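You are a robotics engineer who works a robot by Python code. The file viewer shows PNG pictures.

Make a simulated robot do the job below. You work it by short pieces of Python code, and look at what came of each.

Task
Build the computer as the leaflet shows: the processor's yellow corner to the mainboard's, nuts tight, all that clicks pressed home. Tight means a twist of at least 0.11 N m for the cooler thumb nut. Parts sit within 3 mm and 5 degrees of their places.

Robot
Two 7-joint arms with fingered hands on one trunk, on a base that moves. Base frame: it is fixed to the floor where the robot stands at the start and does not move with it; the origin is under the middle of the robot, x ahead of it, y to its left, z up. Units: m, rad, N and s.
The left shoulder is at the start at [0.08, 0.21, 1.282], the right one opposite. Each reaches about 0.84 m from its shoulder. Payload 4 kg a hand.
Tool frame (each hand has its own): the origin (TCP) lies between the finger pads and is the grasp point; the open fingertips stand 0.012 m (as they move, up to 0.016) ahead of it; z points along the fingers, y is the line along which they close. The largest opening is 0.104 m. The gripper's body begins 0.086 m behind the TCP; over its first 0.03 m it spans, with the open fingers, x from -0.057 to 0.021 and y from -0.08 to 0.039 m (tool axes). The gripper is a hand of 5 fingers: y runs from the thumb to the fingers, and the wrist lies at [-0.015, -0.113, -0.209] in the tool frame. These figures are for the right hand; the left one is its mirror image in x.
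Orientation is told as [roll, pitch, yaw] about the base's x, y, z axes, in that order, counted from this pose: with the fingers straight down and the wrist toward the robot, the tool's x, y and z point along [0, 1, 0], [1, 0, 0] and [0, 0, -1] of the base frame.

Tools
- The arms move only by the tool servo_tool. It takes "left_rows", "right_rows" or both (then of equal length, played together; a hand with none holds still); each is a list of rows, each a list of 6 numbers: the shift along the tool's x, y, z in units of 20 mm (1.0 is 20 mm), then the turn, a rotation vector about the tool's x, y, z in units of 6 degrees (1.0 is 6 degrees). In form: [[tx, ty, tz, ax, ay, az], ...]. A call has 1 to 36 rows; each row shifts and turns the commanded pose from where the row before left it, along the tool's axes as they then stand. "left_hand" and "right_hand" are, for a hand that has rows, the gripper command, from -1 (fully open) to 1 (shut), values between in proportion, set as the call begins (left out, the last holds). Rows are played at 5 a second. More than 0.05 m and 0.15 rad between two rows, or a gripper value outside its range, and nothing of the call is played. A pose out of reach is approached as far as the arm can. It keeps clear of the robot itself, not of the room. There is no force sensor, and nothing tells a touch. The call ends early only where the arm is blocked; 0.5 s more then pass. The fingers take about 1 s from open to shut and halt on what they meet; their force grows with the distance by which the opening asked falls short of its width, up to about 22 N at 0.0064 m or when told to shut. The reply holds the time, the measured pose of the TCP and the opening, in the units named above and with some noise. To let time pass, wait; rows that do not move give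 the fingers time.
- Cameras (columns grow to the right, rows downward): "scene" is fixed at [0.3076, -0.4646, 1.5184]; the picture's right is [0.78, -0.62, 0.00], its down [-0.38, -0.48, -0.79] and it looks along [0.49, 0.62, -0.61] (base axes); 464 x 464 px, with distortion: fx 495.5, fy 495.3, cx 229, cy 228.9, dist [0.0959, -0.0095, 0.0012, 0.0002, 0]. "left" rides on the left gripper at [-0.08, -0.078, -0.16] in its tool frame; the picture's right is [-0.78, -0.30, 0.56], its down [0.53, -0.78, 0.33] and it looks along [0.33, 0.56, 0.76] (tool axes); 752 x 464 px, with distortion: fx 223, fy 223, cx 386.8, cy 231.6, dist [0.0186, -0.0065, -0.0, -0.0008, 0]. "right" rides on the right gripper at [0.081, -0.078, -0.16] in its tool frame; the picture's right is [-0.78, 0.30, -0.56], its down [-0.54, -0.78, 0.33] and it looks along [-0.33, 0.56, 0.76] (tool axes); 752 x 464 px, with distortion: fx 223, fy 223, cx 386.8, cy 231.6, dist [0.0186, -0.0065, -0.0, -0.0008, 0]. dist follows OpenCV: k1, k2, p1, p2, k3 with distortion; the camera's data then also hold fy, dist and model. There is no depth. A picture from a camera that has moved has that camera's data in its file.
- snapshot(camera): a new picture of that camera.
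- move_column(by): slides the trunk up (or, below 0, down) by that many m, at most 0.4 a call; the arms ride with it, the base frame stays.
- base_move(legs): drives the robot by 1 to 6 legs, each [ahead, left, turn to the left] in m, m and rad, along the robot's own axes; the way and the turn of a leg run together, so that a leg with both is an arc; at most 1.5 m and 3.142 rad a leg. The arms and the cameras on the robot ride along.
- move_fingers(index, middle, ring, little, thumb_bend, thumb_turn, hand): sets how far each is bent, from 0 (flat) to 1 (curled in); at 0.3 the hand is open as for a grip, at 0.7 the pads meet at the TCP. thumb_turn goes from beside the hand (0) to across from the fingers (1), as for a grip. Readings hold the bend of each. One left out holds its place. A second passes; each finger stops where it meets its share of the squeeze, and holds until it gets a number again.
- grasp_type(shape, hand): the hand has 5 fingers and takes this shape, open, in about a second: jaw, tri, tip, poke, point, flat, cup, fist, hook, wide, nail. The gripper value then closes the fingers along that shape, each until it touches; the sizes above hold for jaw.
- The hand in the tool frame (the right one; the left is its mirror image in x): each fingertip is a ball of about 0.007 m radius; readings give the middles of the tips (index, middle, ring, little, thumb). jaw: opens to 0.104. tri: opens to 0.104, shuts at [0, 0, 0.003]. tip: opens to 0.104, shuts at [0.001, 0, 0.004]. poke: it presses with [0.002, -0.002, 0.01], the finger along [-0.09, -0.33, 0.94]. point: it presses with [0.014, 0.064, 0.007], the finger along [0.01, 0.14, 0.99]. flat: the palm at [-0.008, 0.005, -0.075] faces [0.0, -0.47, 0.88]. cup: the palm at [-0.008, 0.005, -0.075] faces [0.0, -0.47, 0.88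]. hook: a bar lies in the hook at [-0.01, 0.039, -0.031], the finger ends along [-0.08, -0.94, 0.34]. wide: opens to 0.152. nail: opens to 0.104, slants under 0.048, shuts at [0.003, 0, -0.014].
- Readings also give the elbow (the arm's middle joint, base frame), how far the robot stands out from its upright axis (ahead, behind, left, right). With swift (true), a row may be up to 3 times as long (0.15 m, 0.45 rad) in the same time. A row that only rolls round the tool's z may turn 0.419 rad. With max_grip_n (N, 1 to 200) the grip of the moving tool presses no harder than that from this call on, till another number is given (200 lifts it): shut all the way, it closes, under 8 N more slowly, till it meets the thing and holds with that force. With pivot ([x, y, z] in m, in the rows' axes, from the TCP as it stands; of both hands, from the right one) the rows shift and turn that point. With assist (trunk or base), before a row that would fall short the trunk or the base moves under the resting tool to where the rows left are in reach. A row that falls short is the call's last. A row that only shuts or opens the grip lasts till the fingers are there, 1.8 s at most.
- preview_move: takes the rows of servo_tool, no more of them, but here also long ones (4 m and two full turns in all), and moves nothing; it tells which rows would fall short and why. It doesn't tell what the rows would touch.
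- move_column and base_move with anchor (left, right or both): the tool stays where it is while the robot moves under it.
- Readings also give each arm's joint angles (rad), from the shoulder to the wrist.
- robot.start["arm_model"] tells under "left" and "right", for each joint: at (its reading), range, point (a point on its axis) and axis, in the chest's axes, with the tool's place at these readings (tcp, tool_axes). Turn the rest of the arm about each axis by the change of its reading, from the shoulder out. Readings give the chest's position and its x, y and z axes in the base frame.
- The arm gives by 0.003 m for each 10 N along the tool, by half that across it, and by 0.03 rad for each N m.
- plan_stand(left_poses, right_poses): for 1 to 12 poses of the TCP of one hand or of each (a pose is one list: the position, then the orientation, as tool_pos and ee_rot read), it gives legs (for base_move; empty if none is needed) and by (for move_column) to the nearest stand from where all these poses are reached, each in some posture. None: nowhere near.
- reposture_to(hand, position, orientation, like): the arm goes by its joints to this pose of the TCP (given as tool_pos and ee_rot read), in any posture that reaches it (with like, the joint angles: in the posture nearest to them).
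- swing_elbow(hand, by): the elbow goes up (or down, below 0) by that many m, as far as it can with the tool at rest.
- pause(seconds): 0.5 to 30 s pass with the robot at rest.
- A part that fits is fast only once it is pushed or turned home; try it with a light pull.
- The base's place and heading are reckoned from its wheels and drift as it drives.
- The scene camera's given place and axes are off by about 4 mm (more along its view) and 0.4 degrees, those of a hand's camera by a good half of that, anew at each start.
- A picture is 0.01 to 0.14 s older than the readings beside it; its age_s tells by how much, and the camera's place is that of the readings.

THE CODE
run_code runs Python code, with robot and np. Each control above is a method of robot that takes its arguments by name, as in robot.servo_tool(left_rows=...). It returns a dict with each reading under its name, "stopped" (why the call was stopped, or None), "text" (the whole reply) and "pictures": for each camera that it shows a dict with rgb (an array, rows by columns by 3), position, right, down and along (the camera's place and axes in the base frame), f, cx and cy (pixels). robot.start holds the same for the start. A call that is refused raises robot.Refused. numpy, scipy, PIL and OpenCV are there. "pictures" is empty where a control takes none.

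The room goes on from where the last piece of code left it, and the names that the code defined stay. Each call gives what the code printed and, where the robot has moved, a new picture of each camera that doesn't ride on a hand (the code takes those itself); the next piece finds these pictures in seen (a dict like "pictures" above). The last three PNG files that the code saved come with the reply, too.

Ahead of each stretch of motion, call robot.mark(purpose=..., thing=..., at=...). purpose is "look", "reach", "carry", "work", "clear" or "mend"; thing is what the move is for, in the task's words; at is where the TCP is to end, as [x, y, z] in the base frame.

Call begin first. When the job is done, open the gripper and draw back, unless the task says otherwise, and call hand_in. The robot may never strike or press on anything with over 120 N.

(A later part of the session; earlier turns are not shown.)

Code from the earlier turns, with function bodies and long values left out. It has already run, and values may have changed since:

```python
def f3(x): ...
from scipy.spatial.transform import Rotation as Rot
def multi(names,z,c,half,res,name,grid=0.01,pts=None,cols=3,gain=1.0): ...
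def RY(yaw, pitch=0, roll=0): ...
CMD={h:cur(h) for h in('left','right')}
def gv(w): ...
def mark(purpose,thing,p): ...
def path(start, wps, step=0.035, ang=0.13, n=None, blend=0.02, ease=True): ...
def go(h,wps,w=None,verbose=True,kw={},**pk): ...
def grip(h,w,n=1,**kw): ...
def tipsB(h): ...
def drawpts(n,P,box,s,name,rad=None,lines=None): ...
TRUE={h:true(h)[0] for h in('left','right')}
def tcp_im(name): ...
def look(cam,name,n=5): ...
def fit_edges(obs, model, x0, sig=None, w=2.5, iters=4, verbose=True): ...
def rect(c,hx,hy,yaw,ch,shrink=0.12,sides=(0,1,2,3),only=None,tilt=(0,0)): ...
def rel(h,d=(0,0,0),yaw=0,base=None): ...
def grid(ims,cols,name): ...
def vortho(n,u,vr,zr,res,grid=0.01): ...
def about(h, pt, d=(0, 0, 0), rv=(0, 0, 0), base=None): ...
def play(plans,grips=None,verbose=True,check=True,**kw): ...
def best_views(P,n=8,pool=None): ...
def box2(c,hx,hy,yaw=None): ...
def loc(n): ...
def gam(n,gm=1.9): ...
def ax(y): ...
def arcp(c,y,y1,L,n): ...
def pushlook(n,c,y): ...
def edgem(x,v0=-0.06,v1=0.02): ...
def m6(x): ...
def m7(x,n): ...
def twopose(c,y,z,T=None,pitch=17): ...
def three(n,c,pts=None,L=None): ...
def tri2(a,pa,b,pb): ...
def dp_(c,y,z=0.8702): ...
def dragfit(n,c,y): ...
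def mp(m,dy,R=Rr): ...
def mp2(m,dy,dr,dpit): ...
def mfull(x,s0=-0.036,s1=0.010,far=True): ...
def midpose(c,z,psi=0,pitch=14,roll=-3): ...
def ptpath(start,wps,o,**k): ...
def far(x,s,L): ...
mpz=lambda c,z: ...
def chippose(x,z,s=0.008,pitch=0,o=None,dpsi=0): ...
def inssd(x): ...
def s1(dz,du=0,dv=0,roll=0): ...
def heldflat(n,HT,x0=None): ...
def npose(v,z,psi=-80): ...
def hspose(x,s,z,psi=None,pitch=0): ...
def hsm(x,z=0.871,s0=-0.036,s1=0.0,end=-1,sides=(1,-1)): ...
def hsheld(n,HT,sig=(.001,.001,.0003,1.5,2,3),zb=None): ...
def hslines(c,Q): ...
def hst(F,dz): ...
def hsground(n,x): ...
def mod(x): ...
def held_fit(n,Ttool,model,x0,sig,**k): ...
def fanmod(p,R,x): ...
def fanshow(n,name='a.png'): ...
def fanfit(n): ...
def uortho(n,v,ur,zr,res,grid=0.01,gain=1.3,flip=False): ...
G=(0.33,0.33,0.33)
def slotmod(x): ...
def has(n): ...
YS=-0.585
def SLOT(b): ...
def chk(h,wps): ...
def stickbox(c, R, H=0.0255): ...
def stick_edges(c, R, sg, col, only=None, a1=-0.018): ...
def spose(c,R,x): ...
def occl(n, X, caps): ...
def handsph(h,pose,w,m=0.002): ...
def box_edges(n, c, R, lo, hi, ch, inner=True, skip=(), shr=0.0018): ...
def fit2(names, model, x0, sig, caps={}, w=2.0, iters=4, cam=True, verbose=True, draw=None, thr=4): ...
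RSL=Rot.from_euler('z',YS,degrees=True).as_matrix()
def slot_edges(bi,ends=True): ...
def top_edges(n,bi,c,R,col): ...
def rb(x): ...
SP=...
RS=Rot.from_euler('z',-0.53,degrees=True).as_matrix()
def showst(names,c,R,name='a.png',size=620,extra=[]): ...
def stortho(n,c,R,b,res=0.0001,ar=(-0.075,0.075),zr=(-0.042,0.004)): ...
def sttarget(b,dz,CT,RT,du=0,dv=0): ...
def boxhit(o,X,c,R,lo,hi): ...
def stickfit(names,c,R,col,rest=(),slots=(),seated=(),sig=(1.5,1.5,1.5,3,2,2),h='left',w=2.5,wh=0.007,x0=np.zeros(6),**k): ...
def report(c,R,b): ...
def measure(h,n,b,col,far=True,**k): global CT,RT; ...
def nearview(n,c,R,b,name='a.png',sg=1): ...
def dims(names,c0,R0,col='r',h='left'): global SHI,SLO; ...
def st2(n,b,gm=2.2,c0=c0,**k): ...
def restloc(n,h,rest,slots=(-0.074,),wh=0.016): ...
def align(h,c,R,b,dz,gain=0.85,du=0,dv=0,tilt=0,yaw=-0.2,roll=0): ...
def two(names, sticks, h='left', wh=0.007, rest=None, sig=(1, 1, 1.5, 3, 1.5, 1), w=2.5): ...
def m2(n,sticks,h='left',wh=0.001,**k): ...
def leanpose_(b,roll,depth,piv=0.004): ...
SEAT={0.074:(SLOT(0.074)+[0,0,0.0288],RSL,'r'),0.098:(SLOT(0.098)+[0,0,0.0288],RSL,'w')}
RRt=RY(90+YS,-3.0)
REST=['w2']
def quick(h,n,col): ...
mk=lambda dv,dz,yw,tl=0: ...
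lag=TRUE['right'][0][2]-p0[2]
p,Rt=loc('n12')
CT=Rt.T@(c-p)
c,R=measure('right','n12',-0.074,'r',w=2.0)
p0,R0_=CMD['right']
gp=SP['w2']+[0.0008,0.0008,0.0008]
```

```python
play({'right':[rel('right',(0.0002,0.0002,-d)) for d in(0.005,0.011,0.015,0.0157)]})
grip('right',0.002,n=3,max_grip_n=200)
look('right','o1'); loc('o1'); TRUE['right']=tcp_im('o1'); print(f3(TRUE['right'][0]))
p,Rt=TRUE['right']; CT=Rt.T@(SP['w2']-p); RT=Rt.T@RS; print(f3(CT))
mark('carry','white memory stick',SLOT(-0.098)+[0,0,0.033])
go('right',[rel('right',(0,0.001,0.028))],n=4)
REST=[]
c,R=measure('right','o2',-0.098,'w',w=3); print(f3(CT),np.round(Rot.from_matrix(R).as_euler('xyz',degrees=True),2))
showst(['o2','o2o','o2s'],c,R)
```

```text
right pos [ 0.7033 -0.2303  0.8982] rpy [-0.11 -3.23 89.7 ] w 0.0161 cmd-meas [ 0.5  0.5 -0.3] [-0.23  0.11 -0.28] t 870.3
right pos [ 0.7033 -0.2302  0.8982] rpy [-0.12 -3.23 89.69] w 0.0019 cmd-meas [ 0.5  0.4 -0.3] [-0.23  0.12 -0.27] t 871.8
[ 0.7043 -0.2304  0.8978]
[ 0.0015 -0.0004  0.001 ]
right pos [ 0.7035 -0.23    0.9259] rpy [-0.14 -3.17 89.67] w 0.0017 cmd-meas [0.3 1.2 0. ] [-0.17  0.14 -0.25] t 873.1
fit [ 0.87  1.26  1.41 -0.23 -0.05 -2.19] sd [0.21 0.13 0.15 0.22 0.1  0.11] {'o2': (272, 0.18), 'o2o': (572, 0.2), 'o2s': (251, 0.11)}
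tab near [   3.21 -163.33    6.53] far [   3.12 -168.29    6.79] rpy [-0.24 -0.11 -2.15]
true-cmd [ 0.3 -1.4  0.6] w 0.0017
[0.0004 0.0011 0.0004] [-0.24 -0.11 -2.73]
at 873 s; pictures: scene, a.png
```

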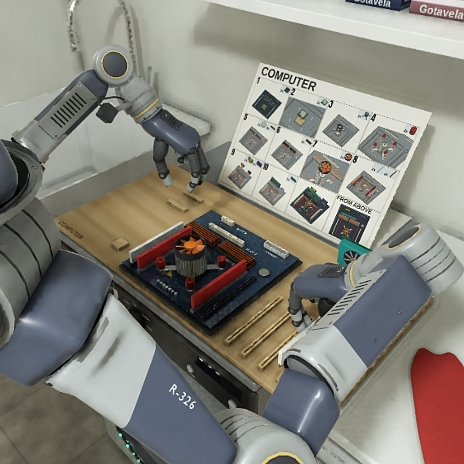

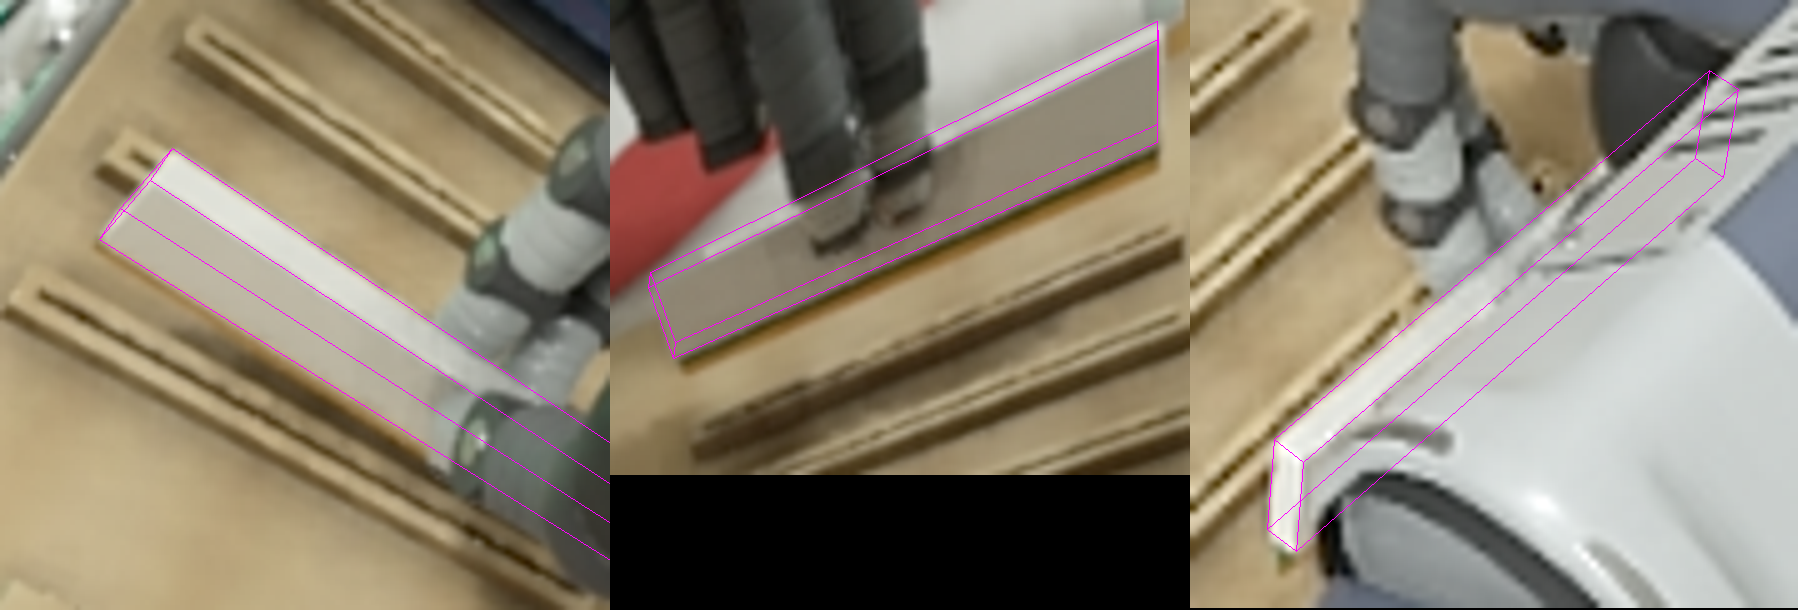

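```python
RTm=RT@Rot.from_euler('z',1.0,degrees=True).as_matrix()
pT,RTg=sttarget(-0.098,0.003,CT,RTm); pT=pT+[0.0008,0.0006,0.0004]; print(f3(pT))
pl=path(CMD['right'],[([0.7035,-0.205,0.938],RRt),(pT+[0,-0.02,0.017],RTg),(pT+[0,-0.002,0.01],RTg),(pT,RTg)],blend=0.012)
print([(round(float(p_[1]),3),round(float((p_+R_@CT)[2]-0.036),3)) for p_,R_ in pl])
play({'right':pl+[pl[-1]]*2})
c,R=measure('right','o3',-0.098,'w',w=4)
showst(['o3','o3o','o3s'],c,R,extra=[box2(SLOT(-0.098),0.07,0.0038,YS)])
```

```text
[ 0.7035 -0.0639  0.9232]
[(-0.22, 0.894), (-0.2, 0.901), (-0.172, 0.902), (-0.143, 0.903), (-0.115, 0.903), (-0.086, 0.903), (-0.068, 0.895), (-0.064, 0.887)]
right pos [ 0.703  -0.0647  0.9232] rpy [-0.36 -3.42 90.92] w 0.0017 cmd-meas [0.5 0.8 0. ] [-0.06  0.28 -0.05] t 875.5
fit [ 0.15  0.16  0.18 -0.4  -0.11  0.5 ] sd [0.12 0.1  0.12 0.2  0.13 0.11] {'o3': (301, 0.1), 'o3o': (574, 0.29), 'o3s': (213, 0.12)}
tab near [-0.48  0.2   3.14] far [-0.49 -0.96  4.05] rpy [-0.35 -0.39 -0.5 ]
true-cmd [-1.6 -0.7 -0. ] w 0.0017
at 876 s; pictures: scene, a.png
```

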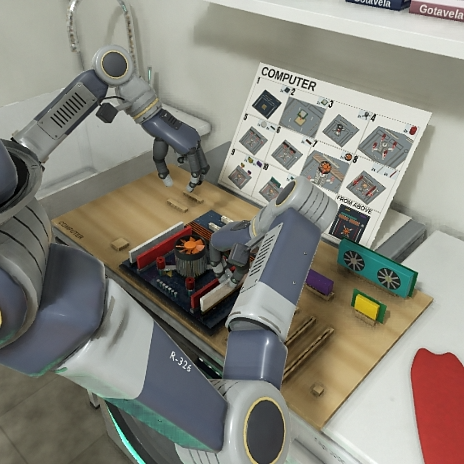

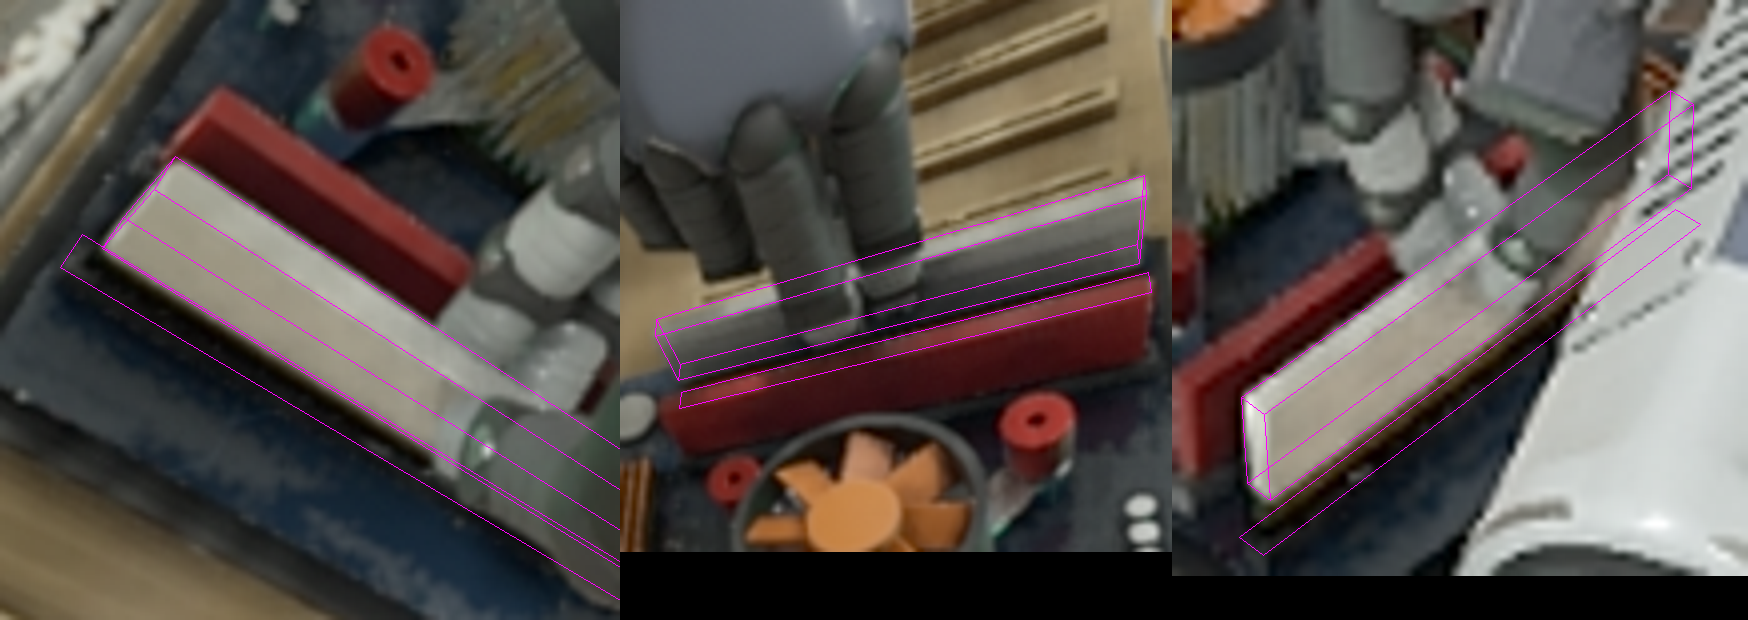

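```python
mk=lambda f,dz: about('right',(0,0,0),d=(0.0005*f,0.0004*f,dz),rv=(0,-0.3*f,0.28*f))
play({'right':[mk(0.7,-0.001),mk(1,-0.0025),mk(1,-0.0045),mk(1,-0.006)]})
c,R=measure('right','o4',-0.098,'w',w=3)
```

```text
right pos [ 0.7029 -0.0634  0.9188] rpy [-0.39 -3.46 91.36] w 0.0017 cmd-meas [ 1.1 -0.1 -1.6] [-0.11  0.01 -0.21] t 876.7
fit [0.19 0.18 0.25 0.47 0.35 0.63] sd [0.12 0.1  0.12 0.23 0.13 0.11] {'o4': (296, 0.11), 'o4o': (514, 0.2), 'o4s': (210, 0.11)}
tab near [-0.24 -0.34 -0.7 ] far [-0.25  1.11 -0.71] rpy [0.23 0.01 0.63]
true-cmd [-1.6 -0.6  1.4] w 0.0017
at 877 s; pictures: scene
```

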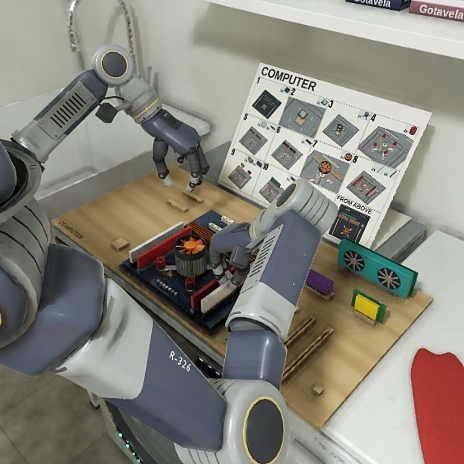

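```python
mk=lambda yw,dz: about('right',(0,0,0),d=(0.0002,-0.0001,dz),rv=(0,0,yw))
play({'right':[mk(-0.3,0.0012),mk(-0.75,0.001),mk(-0.8,-0.0005),mk(-0.8,-0.002)]})
c,R=measure('right','o5',-0.098,'w',w=3)
```

```text
right pos [ 0.7029 -0.0634  0.9182] rpy [-0.3  -3.56 90.89] w 0.0017 cmd-meas [ 1.3 -0.3 -3. ] [-0.21 -0.08 -0.55] t 877.6
fit [ 0.17  0.02  0.18  0.31 -0.02  0.45] sd [0.12 0.1  0.12 0.22 0.14 0.11] {'o5': (299, 0.1), 'o5o': (515, 0.2), 'o5s': (209, 0.18)}
tab near [-0.19 -0.24 -1.07] far [-0.2   1.14 -0.97] rpy [ 0.63 -0.04  0.6 ]
true-cmd [-1.8 -0.4  2.7] w 0.0017
at 878 s; pictures: scene
```

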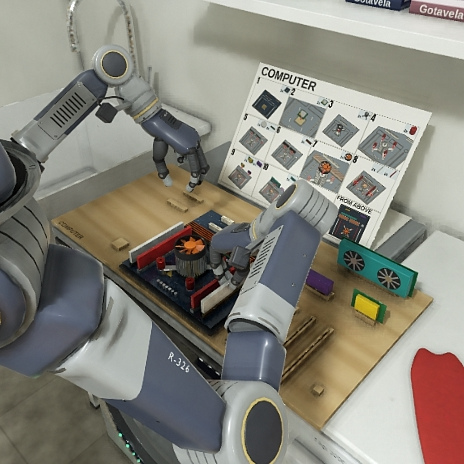

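```python
mark('work','white memory stick',SLOT(-0.098)+[0,0,0.032])
play({'right':[about('right',(0,0,0),d=(0.0003*f,-0.0003*f,-0.0075*f),rv=(0,0,-0.5*min(1,2*f))) for f in(0.1,0.35,0.7,1.0)]},{'right':1.0},max_grip_n=200)
B=m2('o6',[(-0.074,*SEAT[-0.074]),(-0.098,c-[0,0,0.0015],R,'w')],h='right',wh=0.007,sig=(1,2,2,5,1.5,1),w=2.5); print(f3(B[0][0]),f3(B[1][0]))
```

```text
right pos [ 0.7031 -0.064   0.9151] rpy [-0.83 -3.76 90.14] w 0.0019 cmd-meas [ 1.4  0.  -7.4] [-0.41  0.46 -0.26] t 878.8
fit [-0.08 -0.03 -0.16 -0.33  0.   -0.32 -0.22  0.24 -0.67 -0.37 -0.2  -0.2 ] sd [0.15 0.15 0.2  0.32 0.18 0.14 0.14 0.15 0.19 0.23 0.13 0.11] {'o6': (159, 0.1), 'o6o': (247, 0.11), 'o6s': (81, 0.1)}
r -0.074 tab near [-0.07 -0.07 -7.16] far [-0.08 -0.81 -7.16] rpy [-0.33  0.   -0.32]
w -0.098 tab near [-0.28  0.01 -3.47] far [-0.29  0.93 -2.9 ] rpy [ 0.26 -0.25  0.4 ]
true [ 0.7022 -0.0638  0.9153] true-cmd [-2.3  0.1  7.6]
[[ 0.6961 -0.0545  0.9121]
 [ 0.7108 -0.0555  0.9114]
 [ 0.7026 -0.0696  0.9127]]
[ 0.7025 -0.0397  0.9123] [ 0.7019 -0.0631  0.9163]
at 879 s; pictures: scene
```

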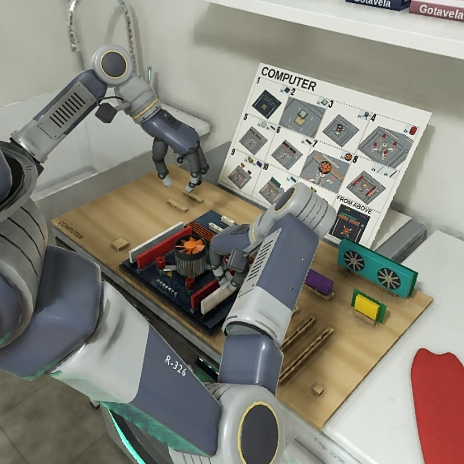

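```python
p0,R0_=CMD['right']
play({'right':[(p0+[-0.0005,0,d],R0_) for d in(0.004,0.0085)]},{'right':1.0},max_grip_n=6,verbose=False)
play({'right':[rel('right',(0,-0.0002,d)) for d in(0.001,0.005,0.013)]},{'right':gv(0.006)},max_grip_n=2,verbose=False)
RV=RY(YS,5.0)
mark('work','white memory stick',[0.7013,-0.0634,0.922])
go('right',[([0.7035,-0.064,0.942],RY(65,-1)),([0.7025,-0.0632,0.935],RV)],w=0.03,blend=0.01,kw={'max_grip_n':200})
B=m2('o7',[(-0.074,*SEAT[-0.074]),(-0.098,*B[1],'w')],h='right',wh=0.03,sig=(1,2,2,5,1.5,1),w=2.5); print(f3(B[0][0]),f3(B[1][0]))
gam('o7',1.6); drawpts('_g',None,(250,190,430,390),6,'b.png',lines=[stickbox(*B[1])[0],stickbox(*B[0])[0]]);
```

```text
right pos [ 0.7023 -0.0633  0.9353] rpy [ 0.07  4.83 -0.46] w 0.0279 cmd-meas [ 0.2  0.1 -0.3] [-0.07  0.17 -0.12] t 884.2
fit [-0.26 -0.05 -0.21  0.31 -0.2  -0.12 -0.38 -1.49 -0.04  2.43 -0.07  0.06] sd [0.15 0.14 0.26 0.18 0.19 0.1  0.12 0.2  0.3  0.22 0.16 0.1 ] {'o7': (328, 0.1), 'o7o': (282, 0.1), 'o7s': (82, 0.1)}
r -0.074 tab near [-0.13  0.08 -7.44] far [-0.13 -0.19 -6.98] rpy [ 0.31 -0.2  -0.12]
w -0.098 tab near [-0.62 -0.04 -3.56] far [-0.63  1.03 -2.83] rpy [ 2.68 -0.32  0.46]
true [ 0.7024 -0.0637  0.9358] true-cmd [-0.1 -0.5  0.8]
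[[ 0.7242 -0.054   0.9298]
 [ 0.7237 -0.0729  0.9299]
 [ 0.6793 -0.0632  0.9348]]
[ 0.7023 -0.0397  0.9123] [ 0.7015 -0.0646  0.9163]
at 884 s; pictures: scene, b.png
```

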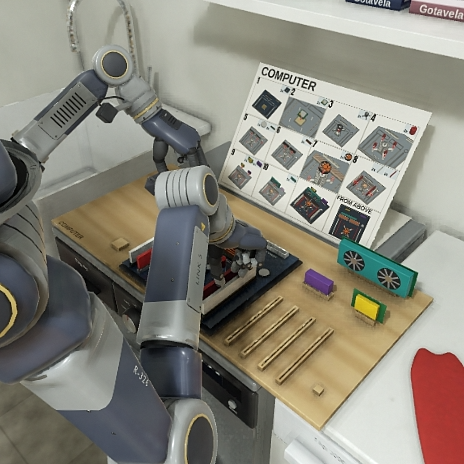

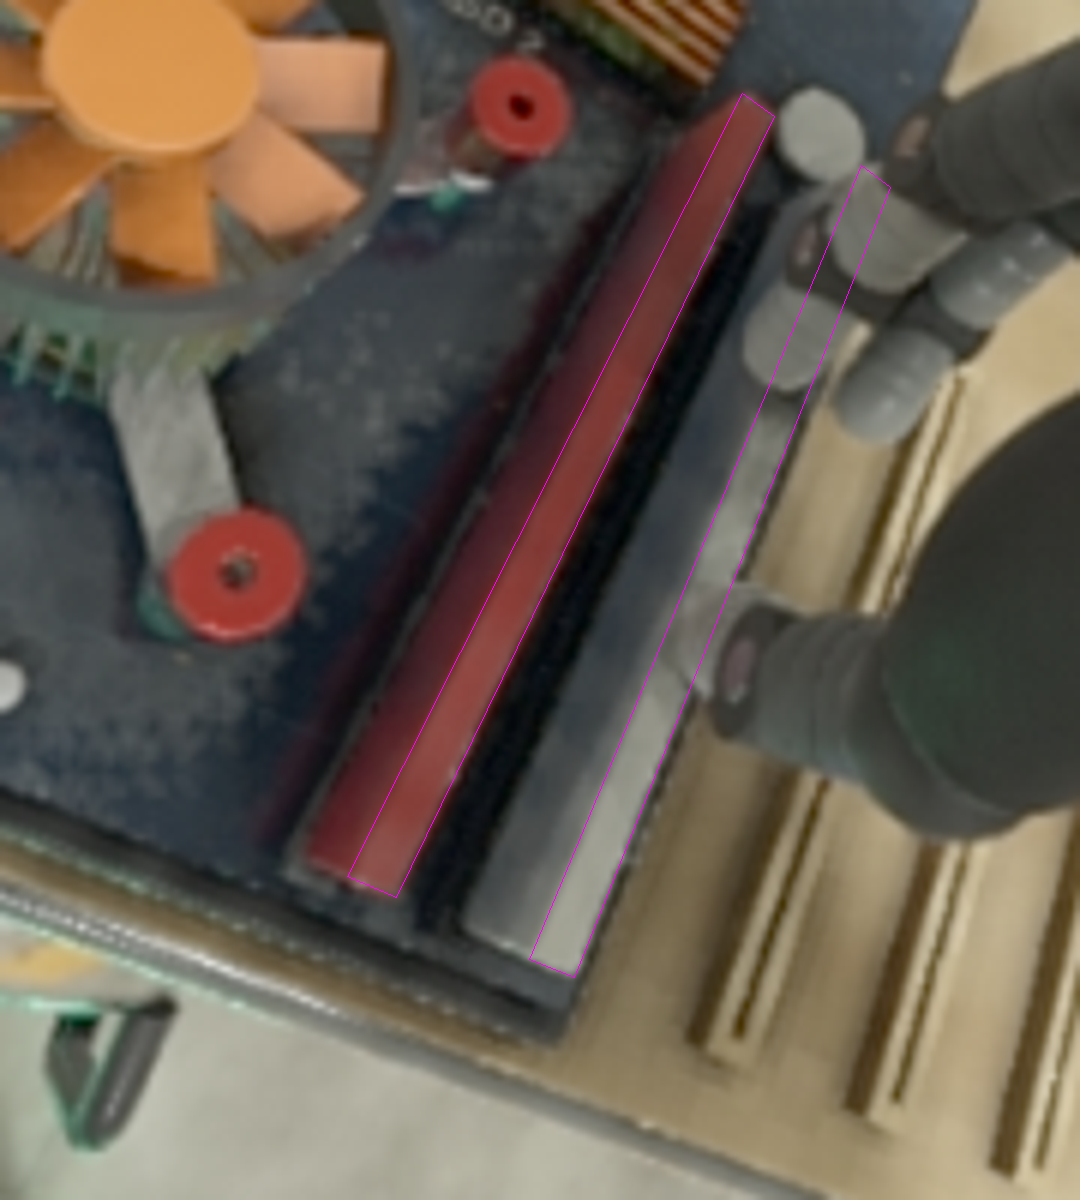

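```python
play({'right':[rel('right',d) for d in((0,-0.0002,-0.004),(0,-0.0002,-0.008),(0,0.0004,-0.011),(0,0.0006,-0.015),(0,0.0006,-0.019))]})
B=m2('o8',[(-0.074,*SEAT[-0.074]),(-0.098,SLOT(-0.098)+[0,0,0.0315],RSL,'w')],h='right',wh=0.03,sig=(1,2,2,5,1.5,1),w=3); print(f3(B[0][0]),f3(B[1][0]))
```

```text
right pos [ 0.7026 -0.0628  0.9236] rpy [ 0.35  4.73 -0.33] w 0.0285 cmd-meas [-0.1  0.2 -7.6] [-0.34  0.27 -0.23] t 885.4
fit [-0.39 -0.13 -0.2   0.29 -0.19 -0.09 -1.62  1.1  -0.57 -1.74 -1.91  0.39] sd [0.13 0.15 0.28 0.19 0.19 0.1  0.13 0.21 0.33 0.2  0.18 0.1 ] {'o8': (309, 0.11), 'o8o': (258, 0.11), 'o8s': (72, 0.1)}
r -0.074 tab near [-0.26 -0.04 -7.42] far [-0.27 -0.26 -6.98] rpy [ 0.29 -0.19 -0.09]
w -0.098 tab near [-0.38 -0.47 -7.23] far [-0.45  0.5  -2.83] rpy [-1.74 -1.91  0.42]
true [ 0.7027 -0.062   0.9244] true-cmd [0.2 0.6 8.4]
[[ 0.7232 -0.053   0.9187]
 [ 0.7232 -0.071   0.9181]
 [ 0.6797 -0.0615  0.9233]]
[ 0.7022 -0.0398  0.9123] [ 0.7007 -0.0623  0.9144]
at 885 s; pictures: scene
```

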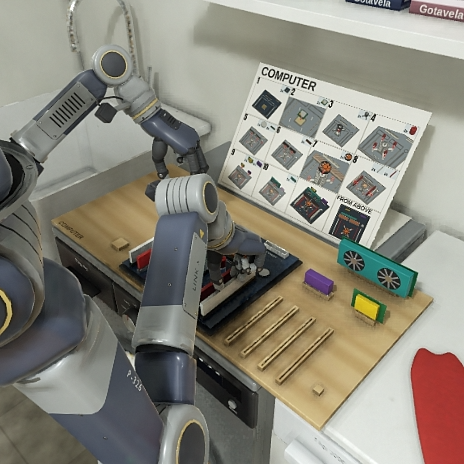

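```python
play({'right':[about('right',(0,0,0),d=(0.0015*f,-0.001*min(1,2*f),-0.008*f),rv=(0,3.3*f,0)) for f in(0.3,0.6,0.85,1.0)]})
B=m2('o9',[(-0.074,*SEAT[-0.074]),(-0.098,SLOT(-0.098)+[0,0.0004,0.0292],RSL,'w')],h='right',wh=0.03,sig=(1,2,2,5,1.5,1),w=3); print(f3(B[0][0]),f3(B[1][0]))
showst(['o9','o9o'],*B[1],size=900,extra=[stickbox(*B[0])[0]])
```

```text
right pos [ 0.7055 -0.063   0.9214] rpy [ 0.48  7.96 -0.1 ] w 0.0324 cmd-meas [ -1.5  -0.6 -13.4] [-0.51  0.34 -0.41] t 886.6
fit [-0.32 -0.06 -0.11  0.28 -0.26  0.   -0.59  0.39 -0.03 -1.17 -0.17  0.34] sd [0.14 0.14 0.26 0.18 0.2  0.1  0.12 0.21 0.33 0.21 0.19 0.11] {'o9': (311, 0.11), 'o9o': (251, 0.11), 'o9s': (63, 0.1)}
r -0.074 tab near [-0.15 -0.09 -7.41] far [-0.16 -0.08 -6.81] rpy [ 0.28 -0.26  0.  ]
w -0.098 tab near [-0.49 -0.33 -7.01] far [-0.49  0.45 -6.63] rpy [-1.17 -0.16  0.34]
true [ 0.705  -0.0624  0.921 ] true-cmd [ 1.   1.2 13. ]
[[ 0.7255 -0.0533  0.915 ]
 [ 0.726  -0.0708  0.9157]
 [ 0.6802 -0.0613  0.9212]]
[ 0.7022 -0.0397  0.9124] [ 0.7017 -0.0626  0.9127]
at 887 s; pictures: scene, a.png
```

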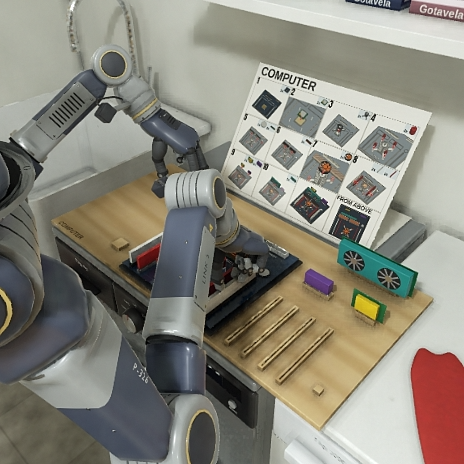

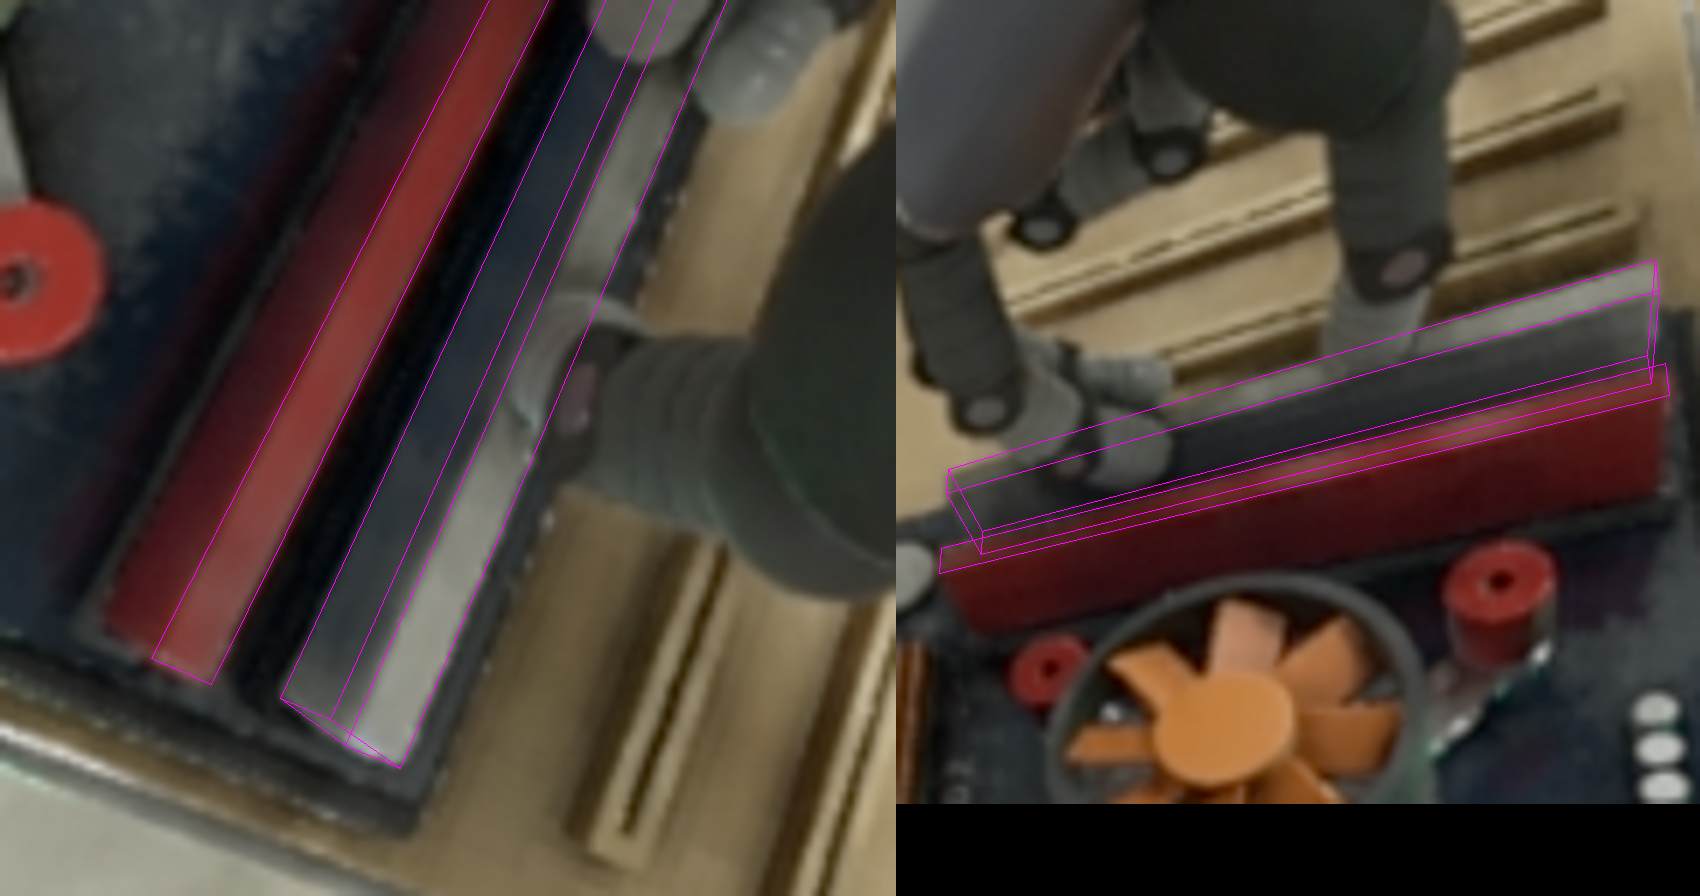

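```python
SEAT[-0.098]=(SLOT(-0.098)+[-0.0003,0.0004,0.0291],RSL,'w')
for nm,P in (('plug',[0.838,-0.16,0.896]),('card',[0.835,-0.26,0.91]),('gpu',[0.92,-0.22,0.93]),('power',[0.863,-0.043,0.888]),('s2',[0.865,0.092,0.886]),('s1',[0.829,0.062,0.886])):
    print(nm,[(b[1],float(round(b[0],2)),b[2]) for b in best_views(P,22)])
```

```text
plug [('f5', 0.15, [-0.02, -0.38]), ('R62', 0.16, [0.13, -0.51]), ('f6', 0.18, [-0.24, -0.81]), ('R31', 0.18, [0.88, 0.07]), ('f7', 0.18, [-0.24, -0.78]), ('R30', 0.2, [0.77, 0.07]), ('R61', 0.2, [0.1, -0.4]), ('R19', 0.21, [0.83, 0.71]), ('R20', 0.21, [0.83, 0.71]), ('f1', 0.21, [0.13, -1.08]), ('f2', 0.21, [0.13, -1.16]), ('R21', 0.22, [0.75, 0.64]), ('h6', 0.22, [0.76, -0.58]), ('h3', 0.22, [0.74, -0.51]), ('h5', 0.22, [0.75, -0.57]), ('h9', 0.22, [0.77, -0.57]), ('h4', 0.22, [0.74, -0.57]), ('h10', 0.22, [0.76, -0.55]), ('c10', 0.22, [-0.22, -1.28]), ('c9', 0.22, [-0.22, -1.28]), ('c8', 0.22, [-0.22, -1.27]), ('c11', 0.22, [-0.2, -1.28])]
card [('R19', 0.17, [0.9, -0.01]), ('R20', 0.17, [0.9, -0.01]), ('R21', 0.18, [0.8, -0.0]), ('R31', 0.19, [0.96, -0.73]), ('f5', 0.2, [-0.05, -1.22]), ('R30', 0.21, [0.83, -0.63]), ('R18', 0.23, [0.58, -0.01]), ('R95', 0.24, [1.7, 1.03]), ('R89', 0.24, [1.85, 1.13]), ('R87', 0.24, [1.85, 1.13]), ('R91', 0.24, [1.83, 1.13]), ('R88', 0.24, [1.83, 1.11]), ('R94', 0.24, [1.65, 0.96]), ('R85', 0.24, [1.82, 1.09]), ('R92', 0.24, [1.82, 1.13]), ('R84', 0.25, [1.81, 1.1]), ('R93', 0.25, [1.8, 1.11]), ('R90', 0.25, [1.69, 1.03]), ('R83', 0.25, [1.55, 0.92]), ('R98', 0.25, [2.16, 0.61]), ('n2', 0.25, [1.53, 0.17]), ('o1', 0.26, [1.48, 0.41])]
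gpu [('f5', 0.17, [0.74, -1.07]), ('R62', 0.19, [0.96, -1.25]), ('f7', 0.21, [0.44, -1.58]), ('R19', 0.23, [1.88, 0.37]), ('R20', 0.23, [1.88, 0.37]), ('R61', 0.23, [0.65, -0.88]), ('R31', 0.23, [1.96, -0.49]), ('R21', 0.24, [1.64, 0.33]), ('R30', 0.24, [1.65, -0.4]), ('c7', 0.26, [0.47, -2.19]), ('c10', 0.26, [0.51, -2.3]), ('c9', 0.26, [0.51, -2.3]), ('c8', 0.26, [0.5, -2.27]), ('c11', 0.26, [0.53, -2.29]), ('R18', 0.27, [1.11, 0.21]), ('c12', 0.27, [0.41, -1.85]), ('R68', 0.27, [0.81, -0.41]), ('R95', 0.32, [3.07, 1.73]), ('R94', 0.32, [2.91, 1.6]), ('R89', 0.33, [3.33, 1.89]), ('R87', 0.33, [3.33, 1.89]), ('R91', 0.33, [3.29, 1.89])]
power [('f12', 0.14, [0.0, 0.13]), ('f6', 0.15, [-0.05, 0.04]), ('f3', 0.15, [0.13, -0.07]), ('f11', 0.15, [0.22, 0.21]), ('f4', 0.15, [0.03, 0.28]), ('f7', 0.15, [-0.06, 0.03]), ('c10', 0.16, [-0.03, -0.4]), ('c9', 0.16, [-0.03, -0.4]), ('c11', 0.16, [-0.02, -0.4]), ('c8', 0.16, [-0.04, -0.4]), ('f1', 0.16, [0.3, -0.23]), ('c7', 0.16, [-0.04, -0.38]), ('R62', 0.16, [0.29, 0.32]), ('f2', 0.16, [0.3, -0.3]), ('f5', 0.16, [0.15, 0.43]), ('f0', 0.17, [-0.01, 0.27]), ('c12', 0.18, [-0.03, -0.34]), ('f9', 0.2, [0.14, -0.22]), ('f10', 0.2, [0.14, -0.22]), ('R61', 0.21, [0.22, 0.21]), ('f8', 0.21, [0.18, -0.13]), ('g8_', 0.22, [1.03, -0.46])]
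s2 [('g2', 0.14, [0.17, -0.27]), ('g1', 0.14, [0.17, -0.27]), ('f13', 0.14, [-0.18, 0.54]), ('g3', 0.14, [0.15, -0.25]), ('g0', 0.15, [0.12, -0.23]), ('f14', 0.15, [-0.14, 0.5]), ('L32', 0.15, [0.21, -0.0]), ('L31', 0.15, [0.21, -0.0]), ('L17', 0.16, [-0.22, -0.01]), ('L16', 0.18, [-0.21, -0.02]), ('f15', 0.2, [0.27, -0.09]), ('f3', 0.2, [0.14, 0.83]), ('f6', 0.2, [-0.04, 0.95]), ('f7', 0.21, [-0.04, 0.92]), ('L30', 0.21, [0.15, -0.01]), ('L22', 0.21, [0.15, -0.01]), ('f12', 0.21, [0.02, 1.07]), ('f9', 0.22, [0.14, 0.48]), ('f10', 0.22, [0.15, 0.49]), ('s2e', 0.22, [0.92, 0.02]), ('f11', 0.22, [0.23, 1.14]), ('g8_', 0.22, [1.03, 0.46])]
s1 [('f13', 0.14, [-0.49, 0.29]), ('f14', 0.15, [-0.42, 0.27]), ('L32', 0.15, [-0.04, -0.2]), ('L31', 0.15, [-0.03, -0.2]), ('f3', 0.18, [-0.1, 0.63]), ('f12', 0.19, [-0.24, 0.86]), ('g8_', 0.19, [0.79, 0.26]), ('g7_', 0.19, [0.8, 0.25]), ('g5_', 0.19, [0.79, 0.2]), ('g6_', 0.19, [0.78, 0.2]), ('f15', 0.19, [0.08, -0.25]), ('g4_', 0.19, [0.77, 0.2]), ('s2c', 0.2, [1.13, -0.1]), ('NR13b', 0.2, [0.49, -0.06]), ('f11', 0.2, [-0.01, 0.93]), ('NR12b', 0.2, [0.47, -0.05]), ('s2e', 0.2, [0.7, -0.16]), ('s2b', 0.2, [1.09, -0.08]), ('f9', 0.2, [-0.04, 0.33]), ('s2d', 0.2, [0.74, 0.0]), ('f10', 0.2, [-0.04, 0.33]), ('s2a', 0.2, [1.05, -0.1])]
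at 887 s; pictures: none, as the robot has not moved
```

```python
multi(['f12','f6','f3','c10','R62','f1'],0.887,(0.863,-0.043),(0.018,0.036),0.00012,'a.png',cols=3,gain=1.2,grid=0.005)
multi(['g2','f13','L32','L17','f3','s2e'],0.886,(0.847,0.063),(0.03,0.06),0.0002,'b.png',cols=3,gain=1.2)
multi(['f5','R62','R31','R19','h6','n1o'],0.896,(0.838,-0.16),(0.02,0.036),0.00012,'c.png',cols=3,gain=1.3,grid=0.005)
```

```text
at 887 s; pictures: a.png, b.png, c.png
```

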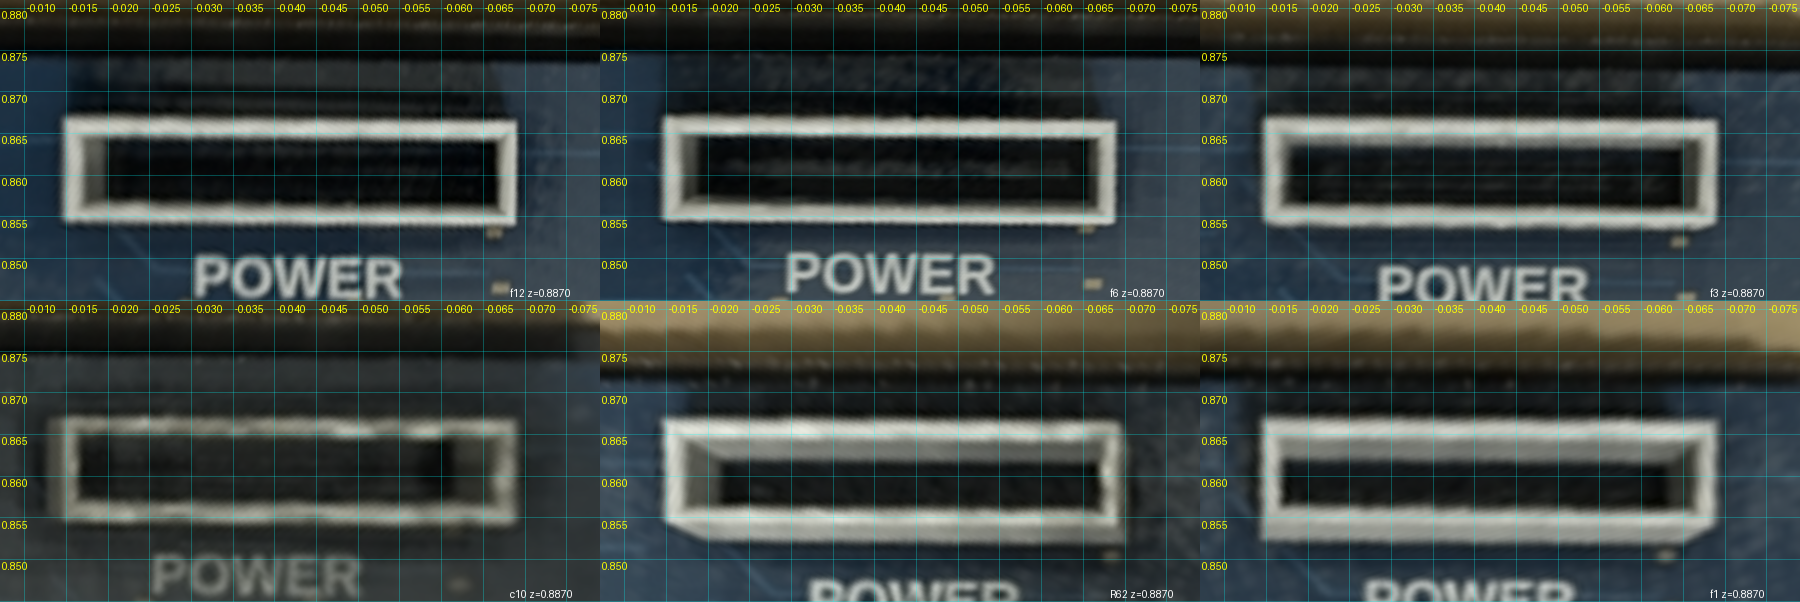

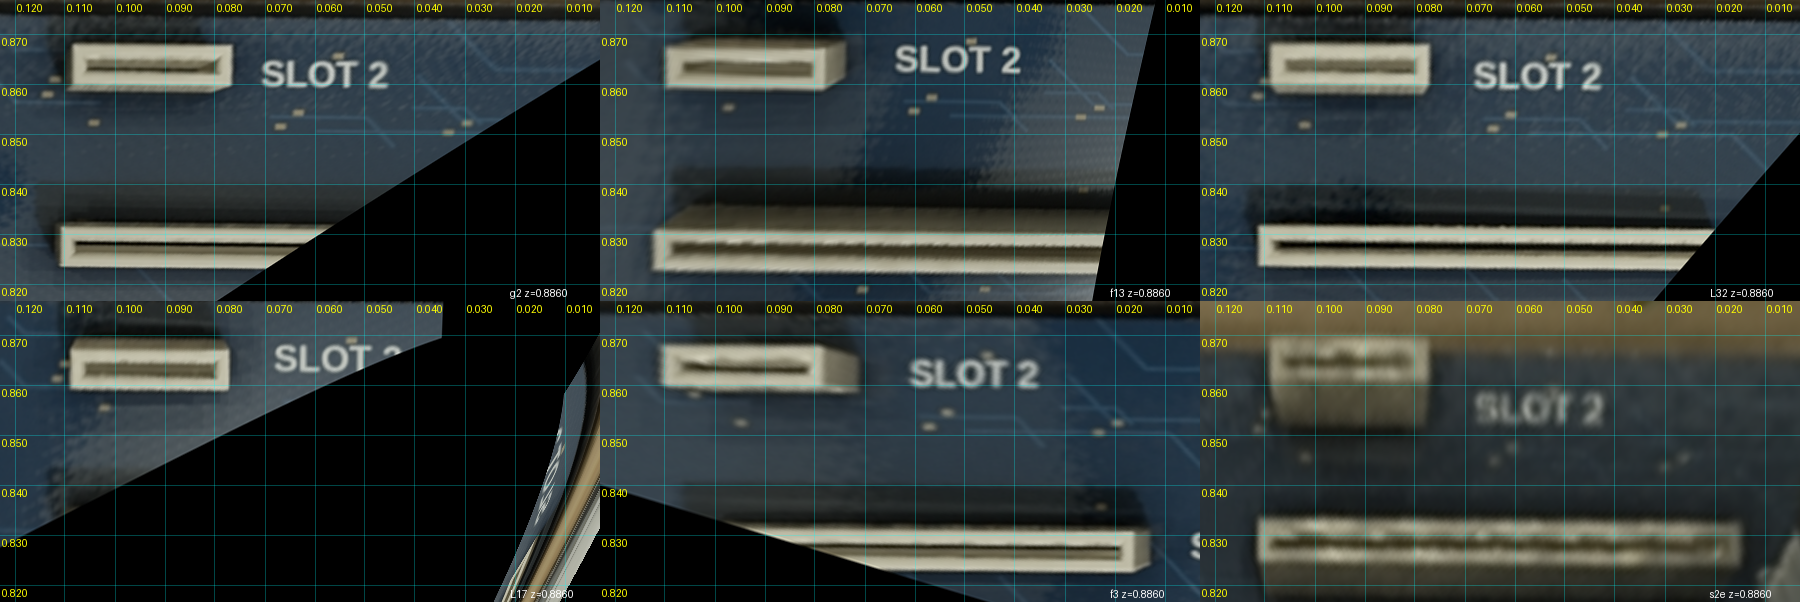

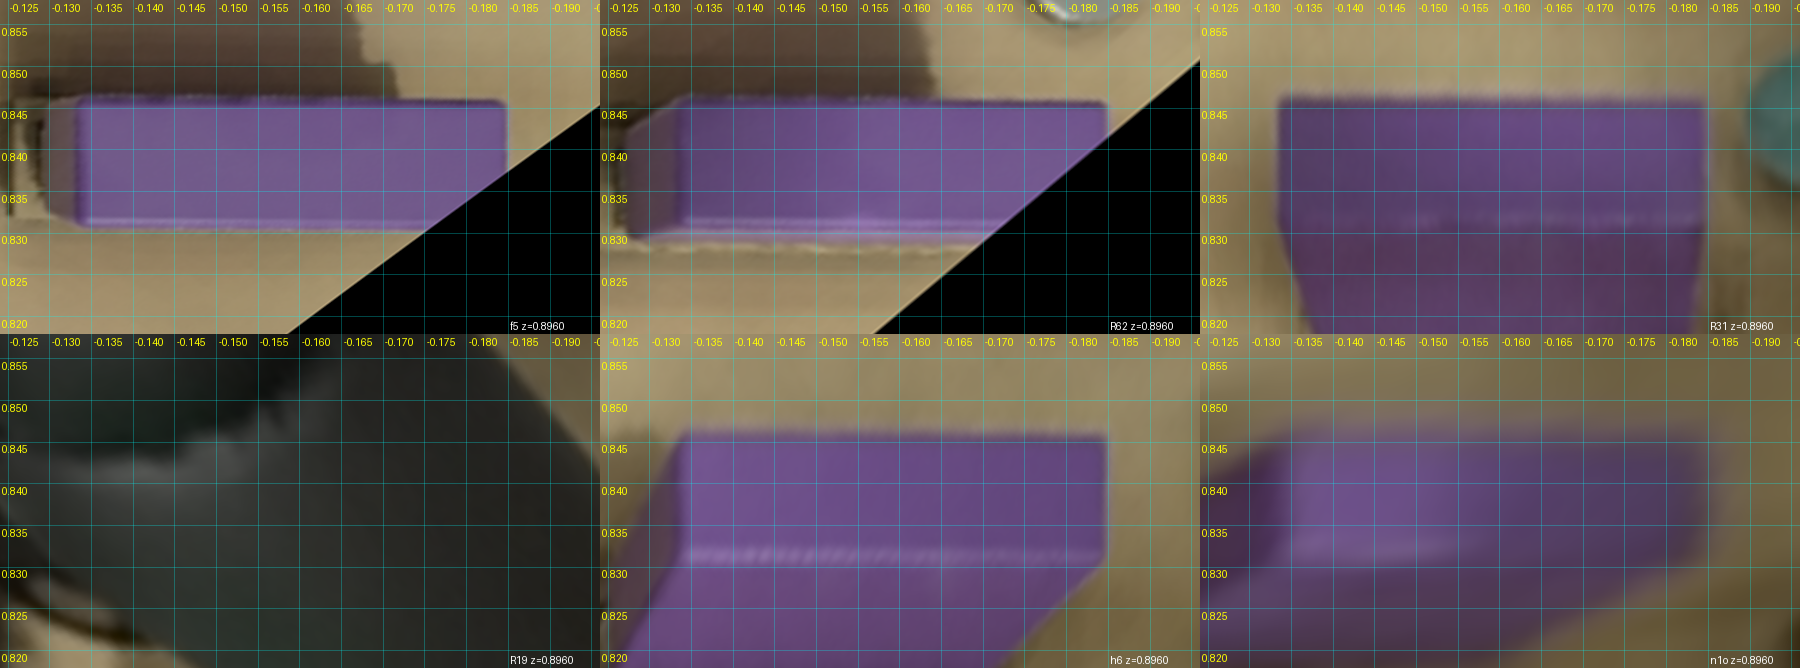

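```python
def sockmod(x):
    c=np.array(x[:3]); return rect(c,x[4],x[5],x[3],G,shrink=0.15)+rect(c,x[6],x[7],x[3],tuple(-np.array(G)),shrink=0.2)
sg=[.002,.002,.003,.5,.001,.002,.001,.002]
xP=fit_edges(['f12','f6','f3','f7','f11','f4','R62','f1','f5','f0'],sockmod,[0.8604,-0.0418,0.887,-0.55,0.0062,0.0272,0.0042,0.0252],sig=sg,w=1.2)
x2=fit_edges(['g2','g1','g3','f13','f14','L32','L17','L16','f3'],sockmod,[0.864,0.0933,0.8875,-0.55,0.004,0.0158,0.0014,0.0132],sig=sg,w=1.2)
x1=fit_edges(['g2','f13','f14','L32','L31','f3','f12','f15','f9','s2e','g5_'],sockmod,[0.8275,0.0635,0.8875,-0.55,0.004,0.0475,0.0014,0.045],sig=sg,w=1.2)
for x in(xP,x2,x1): print(np.round(RSL.T@(np.array(x[:3])-[0.7033,0.03455,0.8767])*1e3,1))
grid([vortho(n,0.831,(-0.195,-0.125),(0.855,0.905),0.00012,0.005) for n in('R31','h6','R30','n1','o0','R95')],3,'a.png')
grid([vortho(n,0.8385,(-0.30,-0.22),(0.855,0.922),0.00014,0.005) for n in('R19','R31','R95','n1','n2','o1')],3,'b.png')
grid([vortho(n,0.9245,(-0.305,-0.135),(0.855,0.94),0.00019,0.01) for n in('R31','R30','R68','h6')],2,'c.png')
```

```text
fit [ 0.8605 -0.0418  0.8864 -0.5422  0.0062  0.0272  0.0042  0.0252] sd [0.   0.   0.   0.02 0.   0.   0.   0.  ] n 1906 rms 0.226
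fit [ 0.8638  0.0931  0.8879 -0.5853  0.0039  0.0157  0.0013  0.0129] sd [0.     0.     0.     0.0454 0.     0.     0.     0.    ] n 1035 rms 0.22
fit [ 0.8275  0.0634  0.8876 -0.5676  0.004   0.0477  0.0012  0.0449] sd [0.     0.     0.     0.0082 0.     0.     0.     0.    ] n 3181 rms 0.2646
[158.  -74.7   9.7]
[159.9  60.2  11.2]
[123.9  30.1  10.9]
at 887 s; pictures: a.png, b.png, c.png
```

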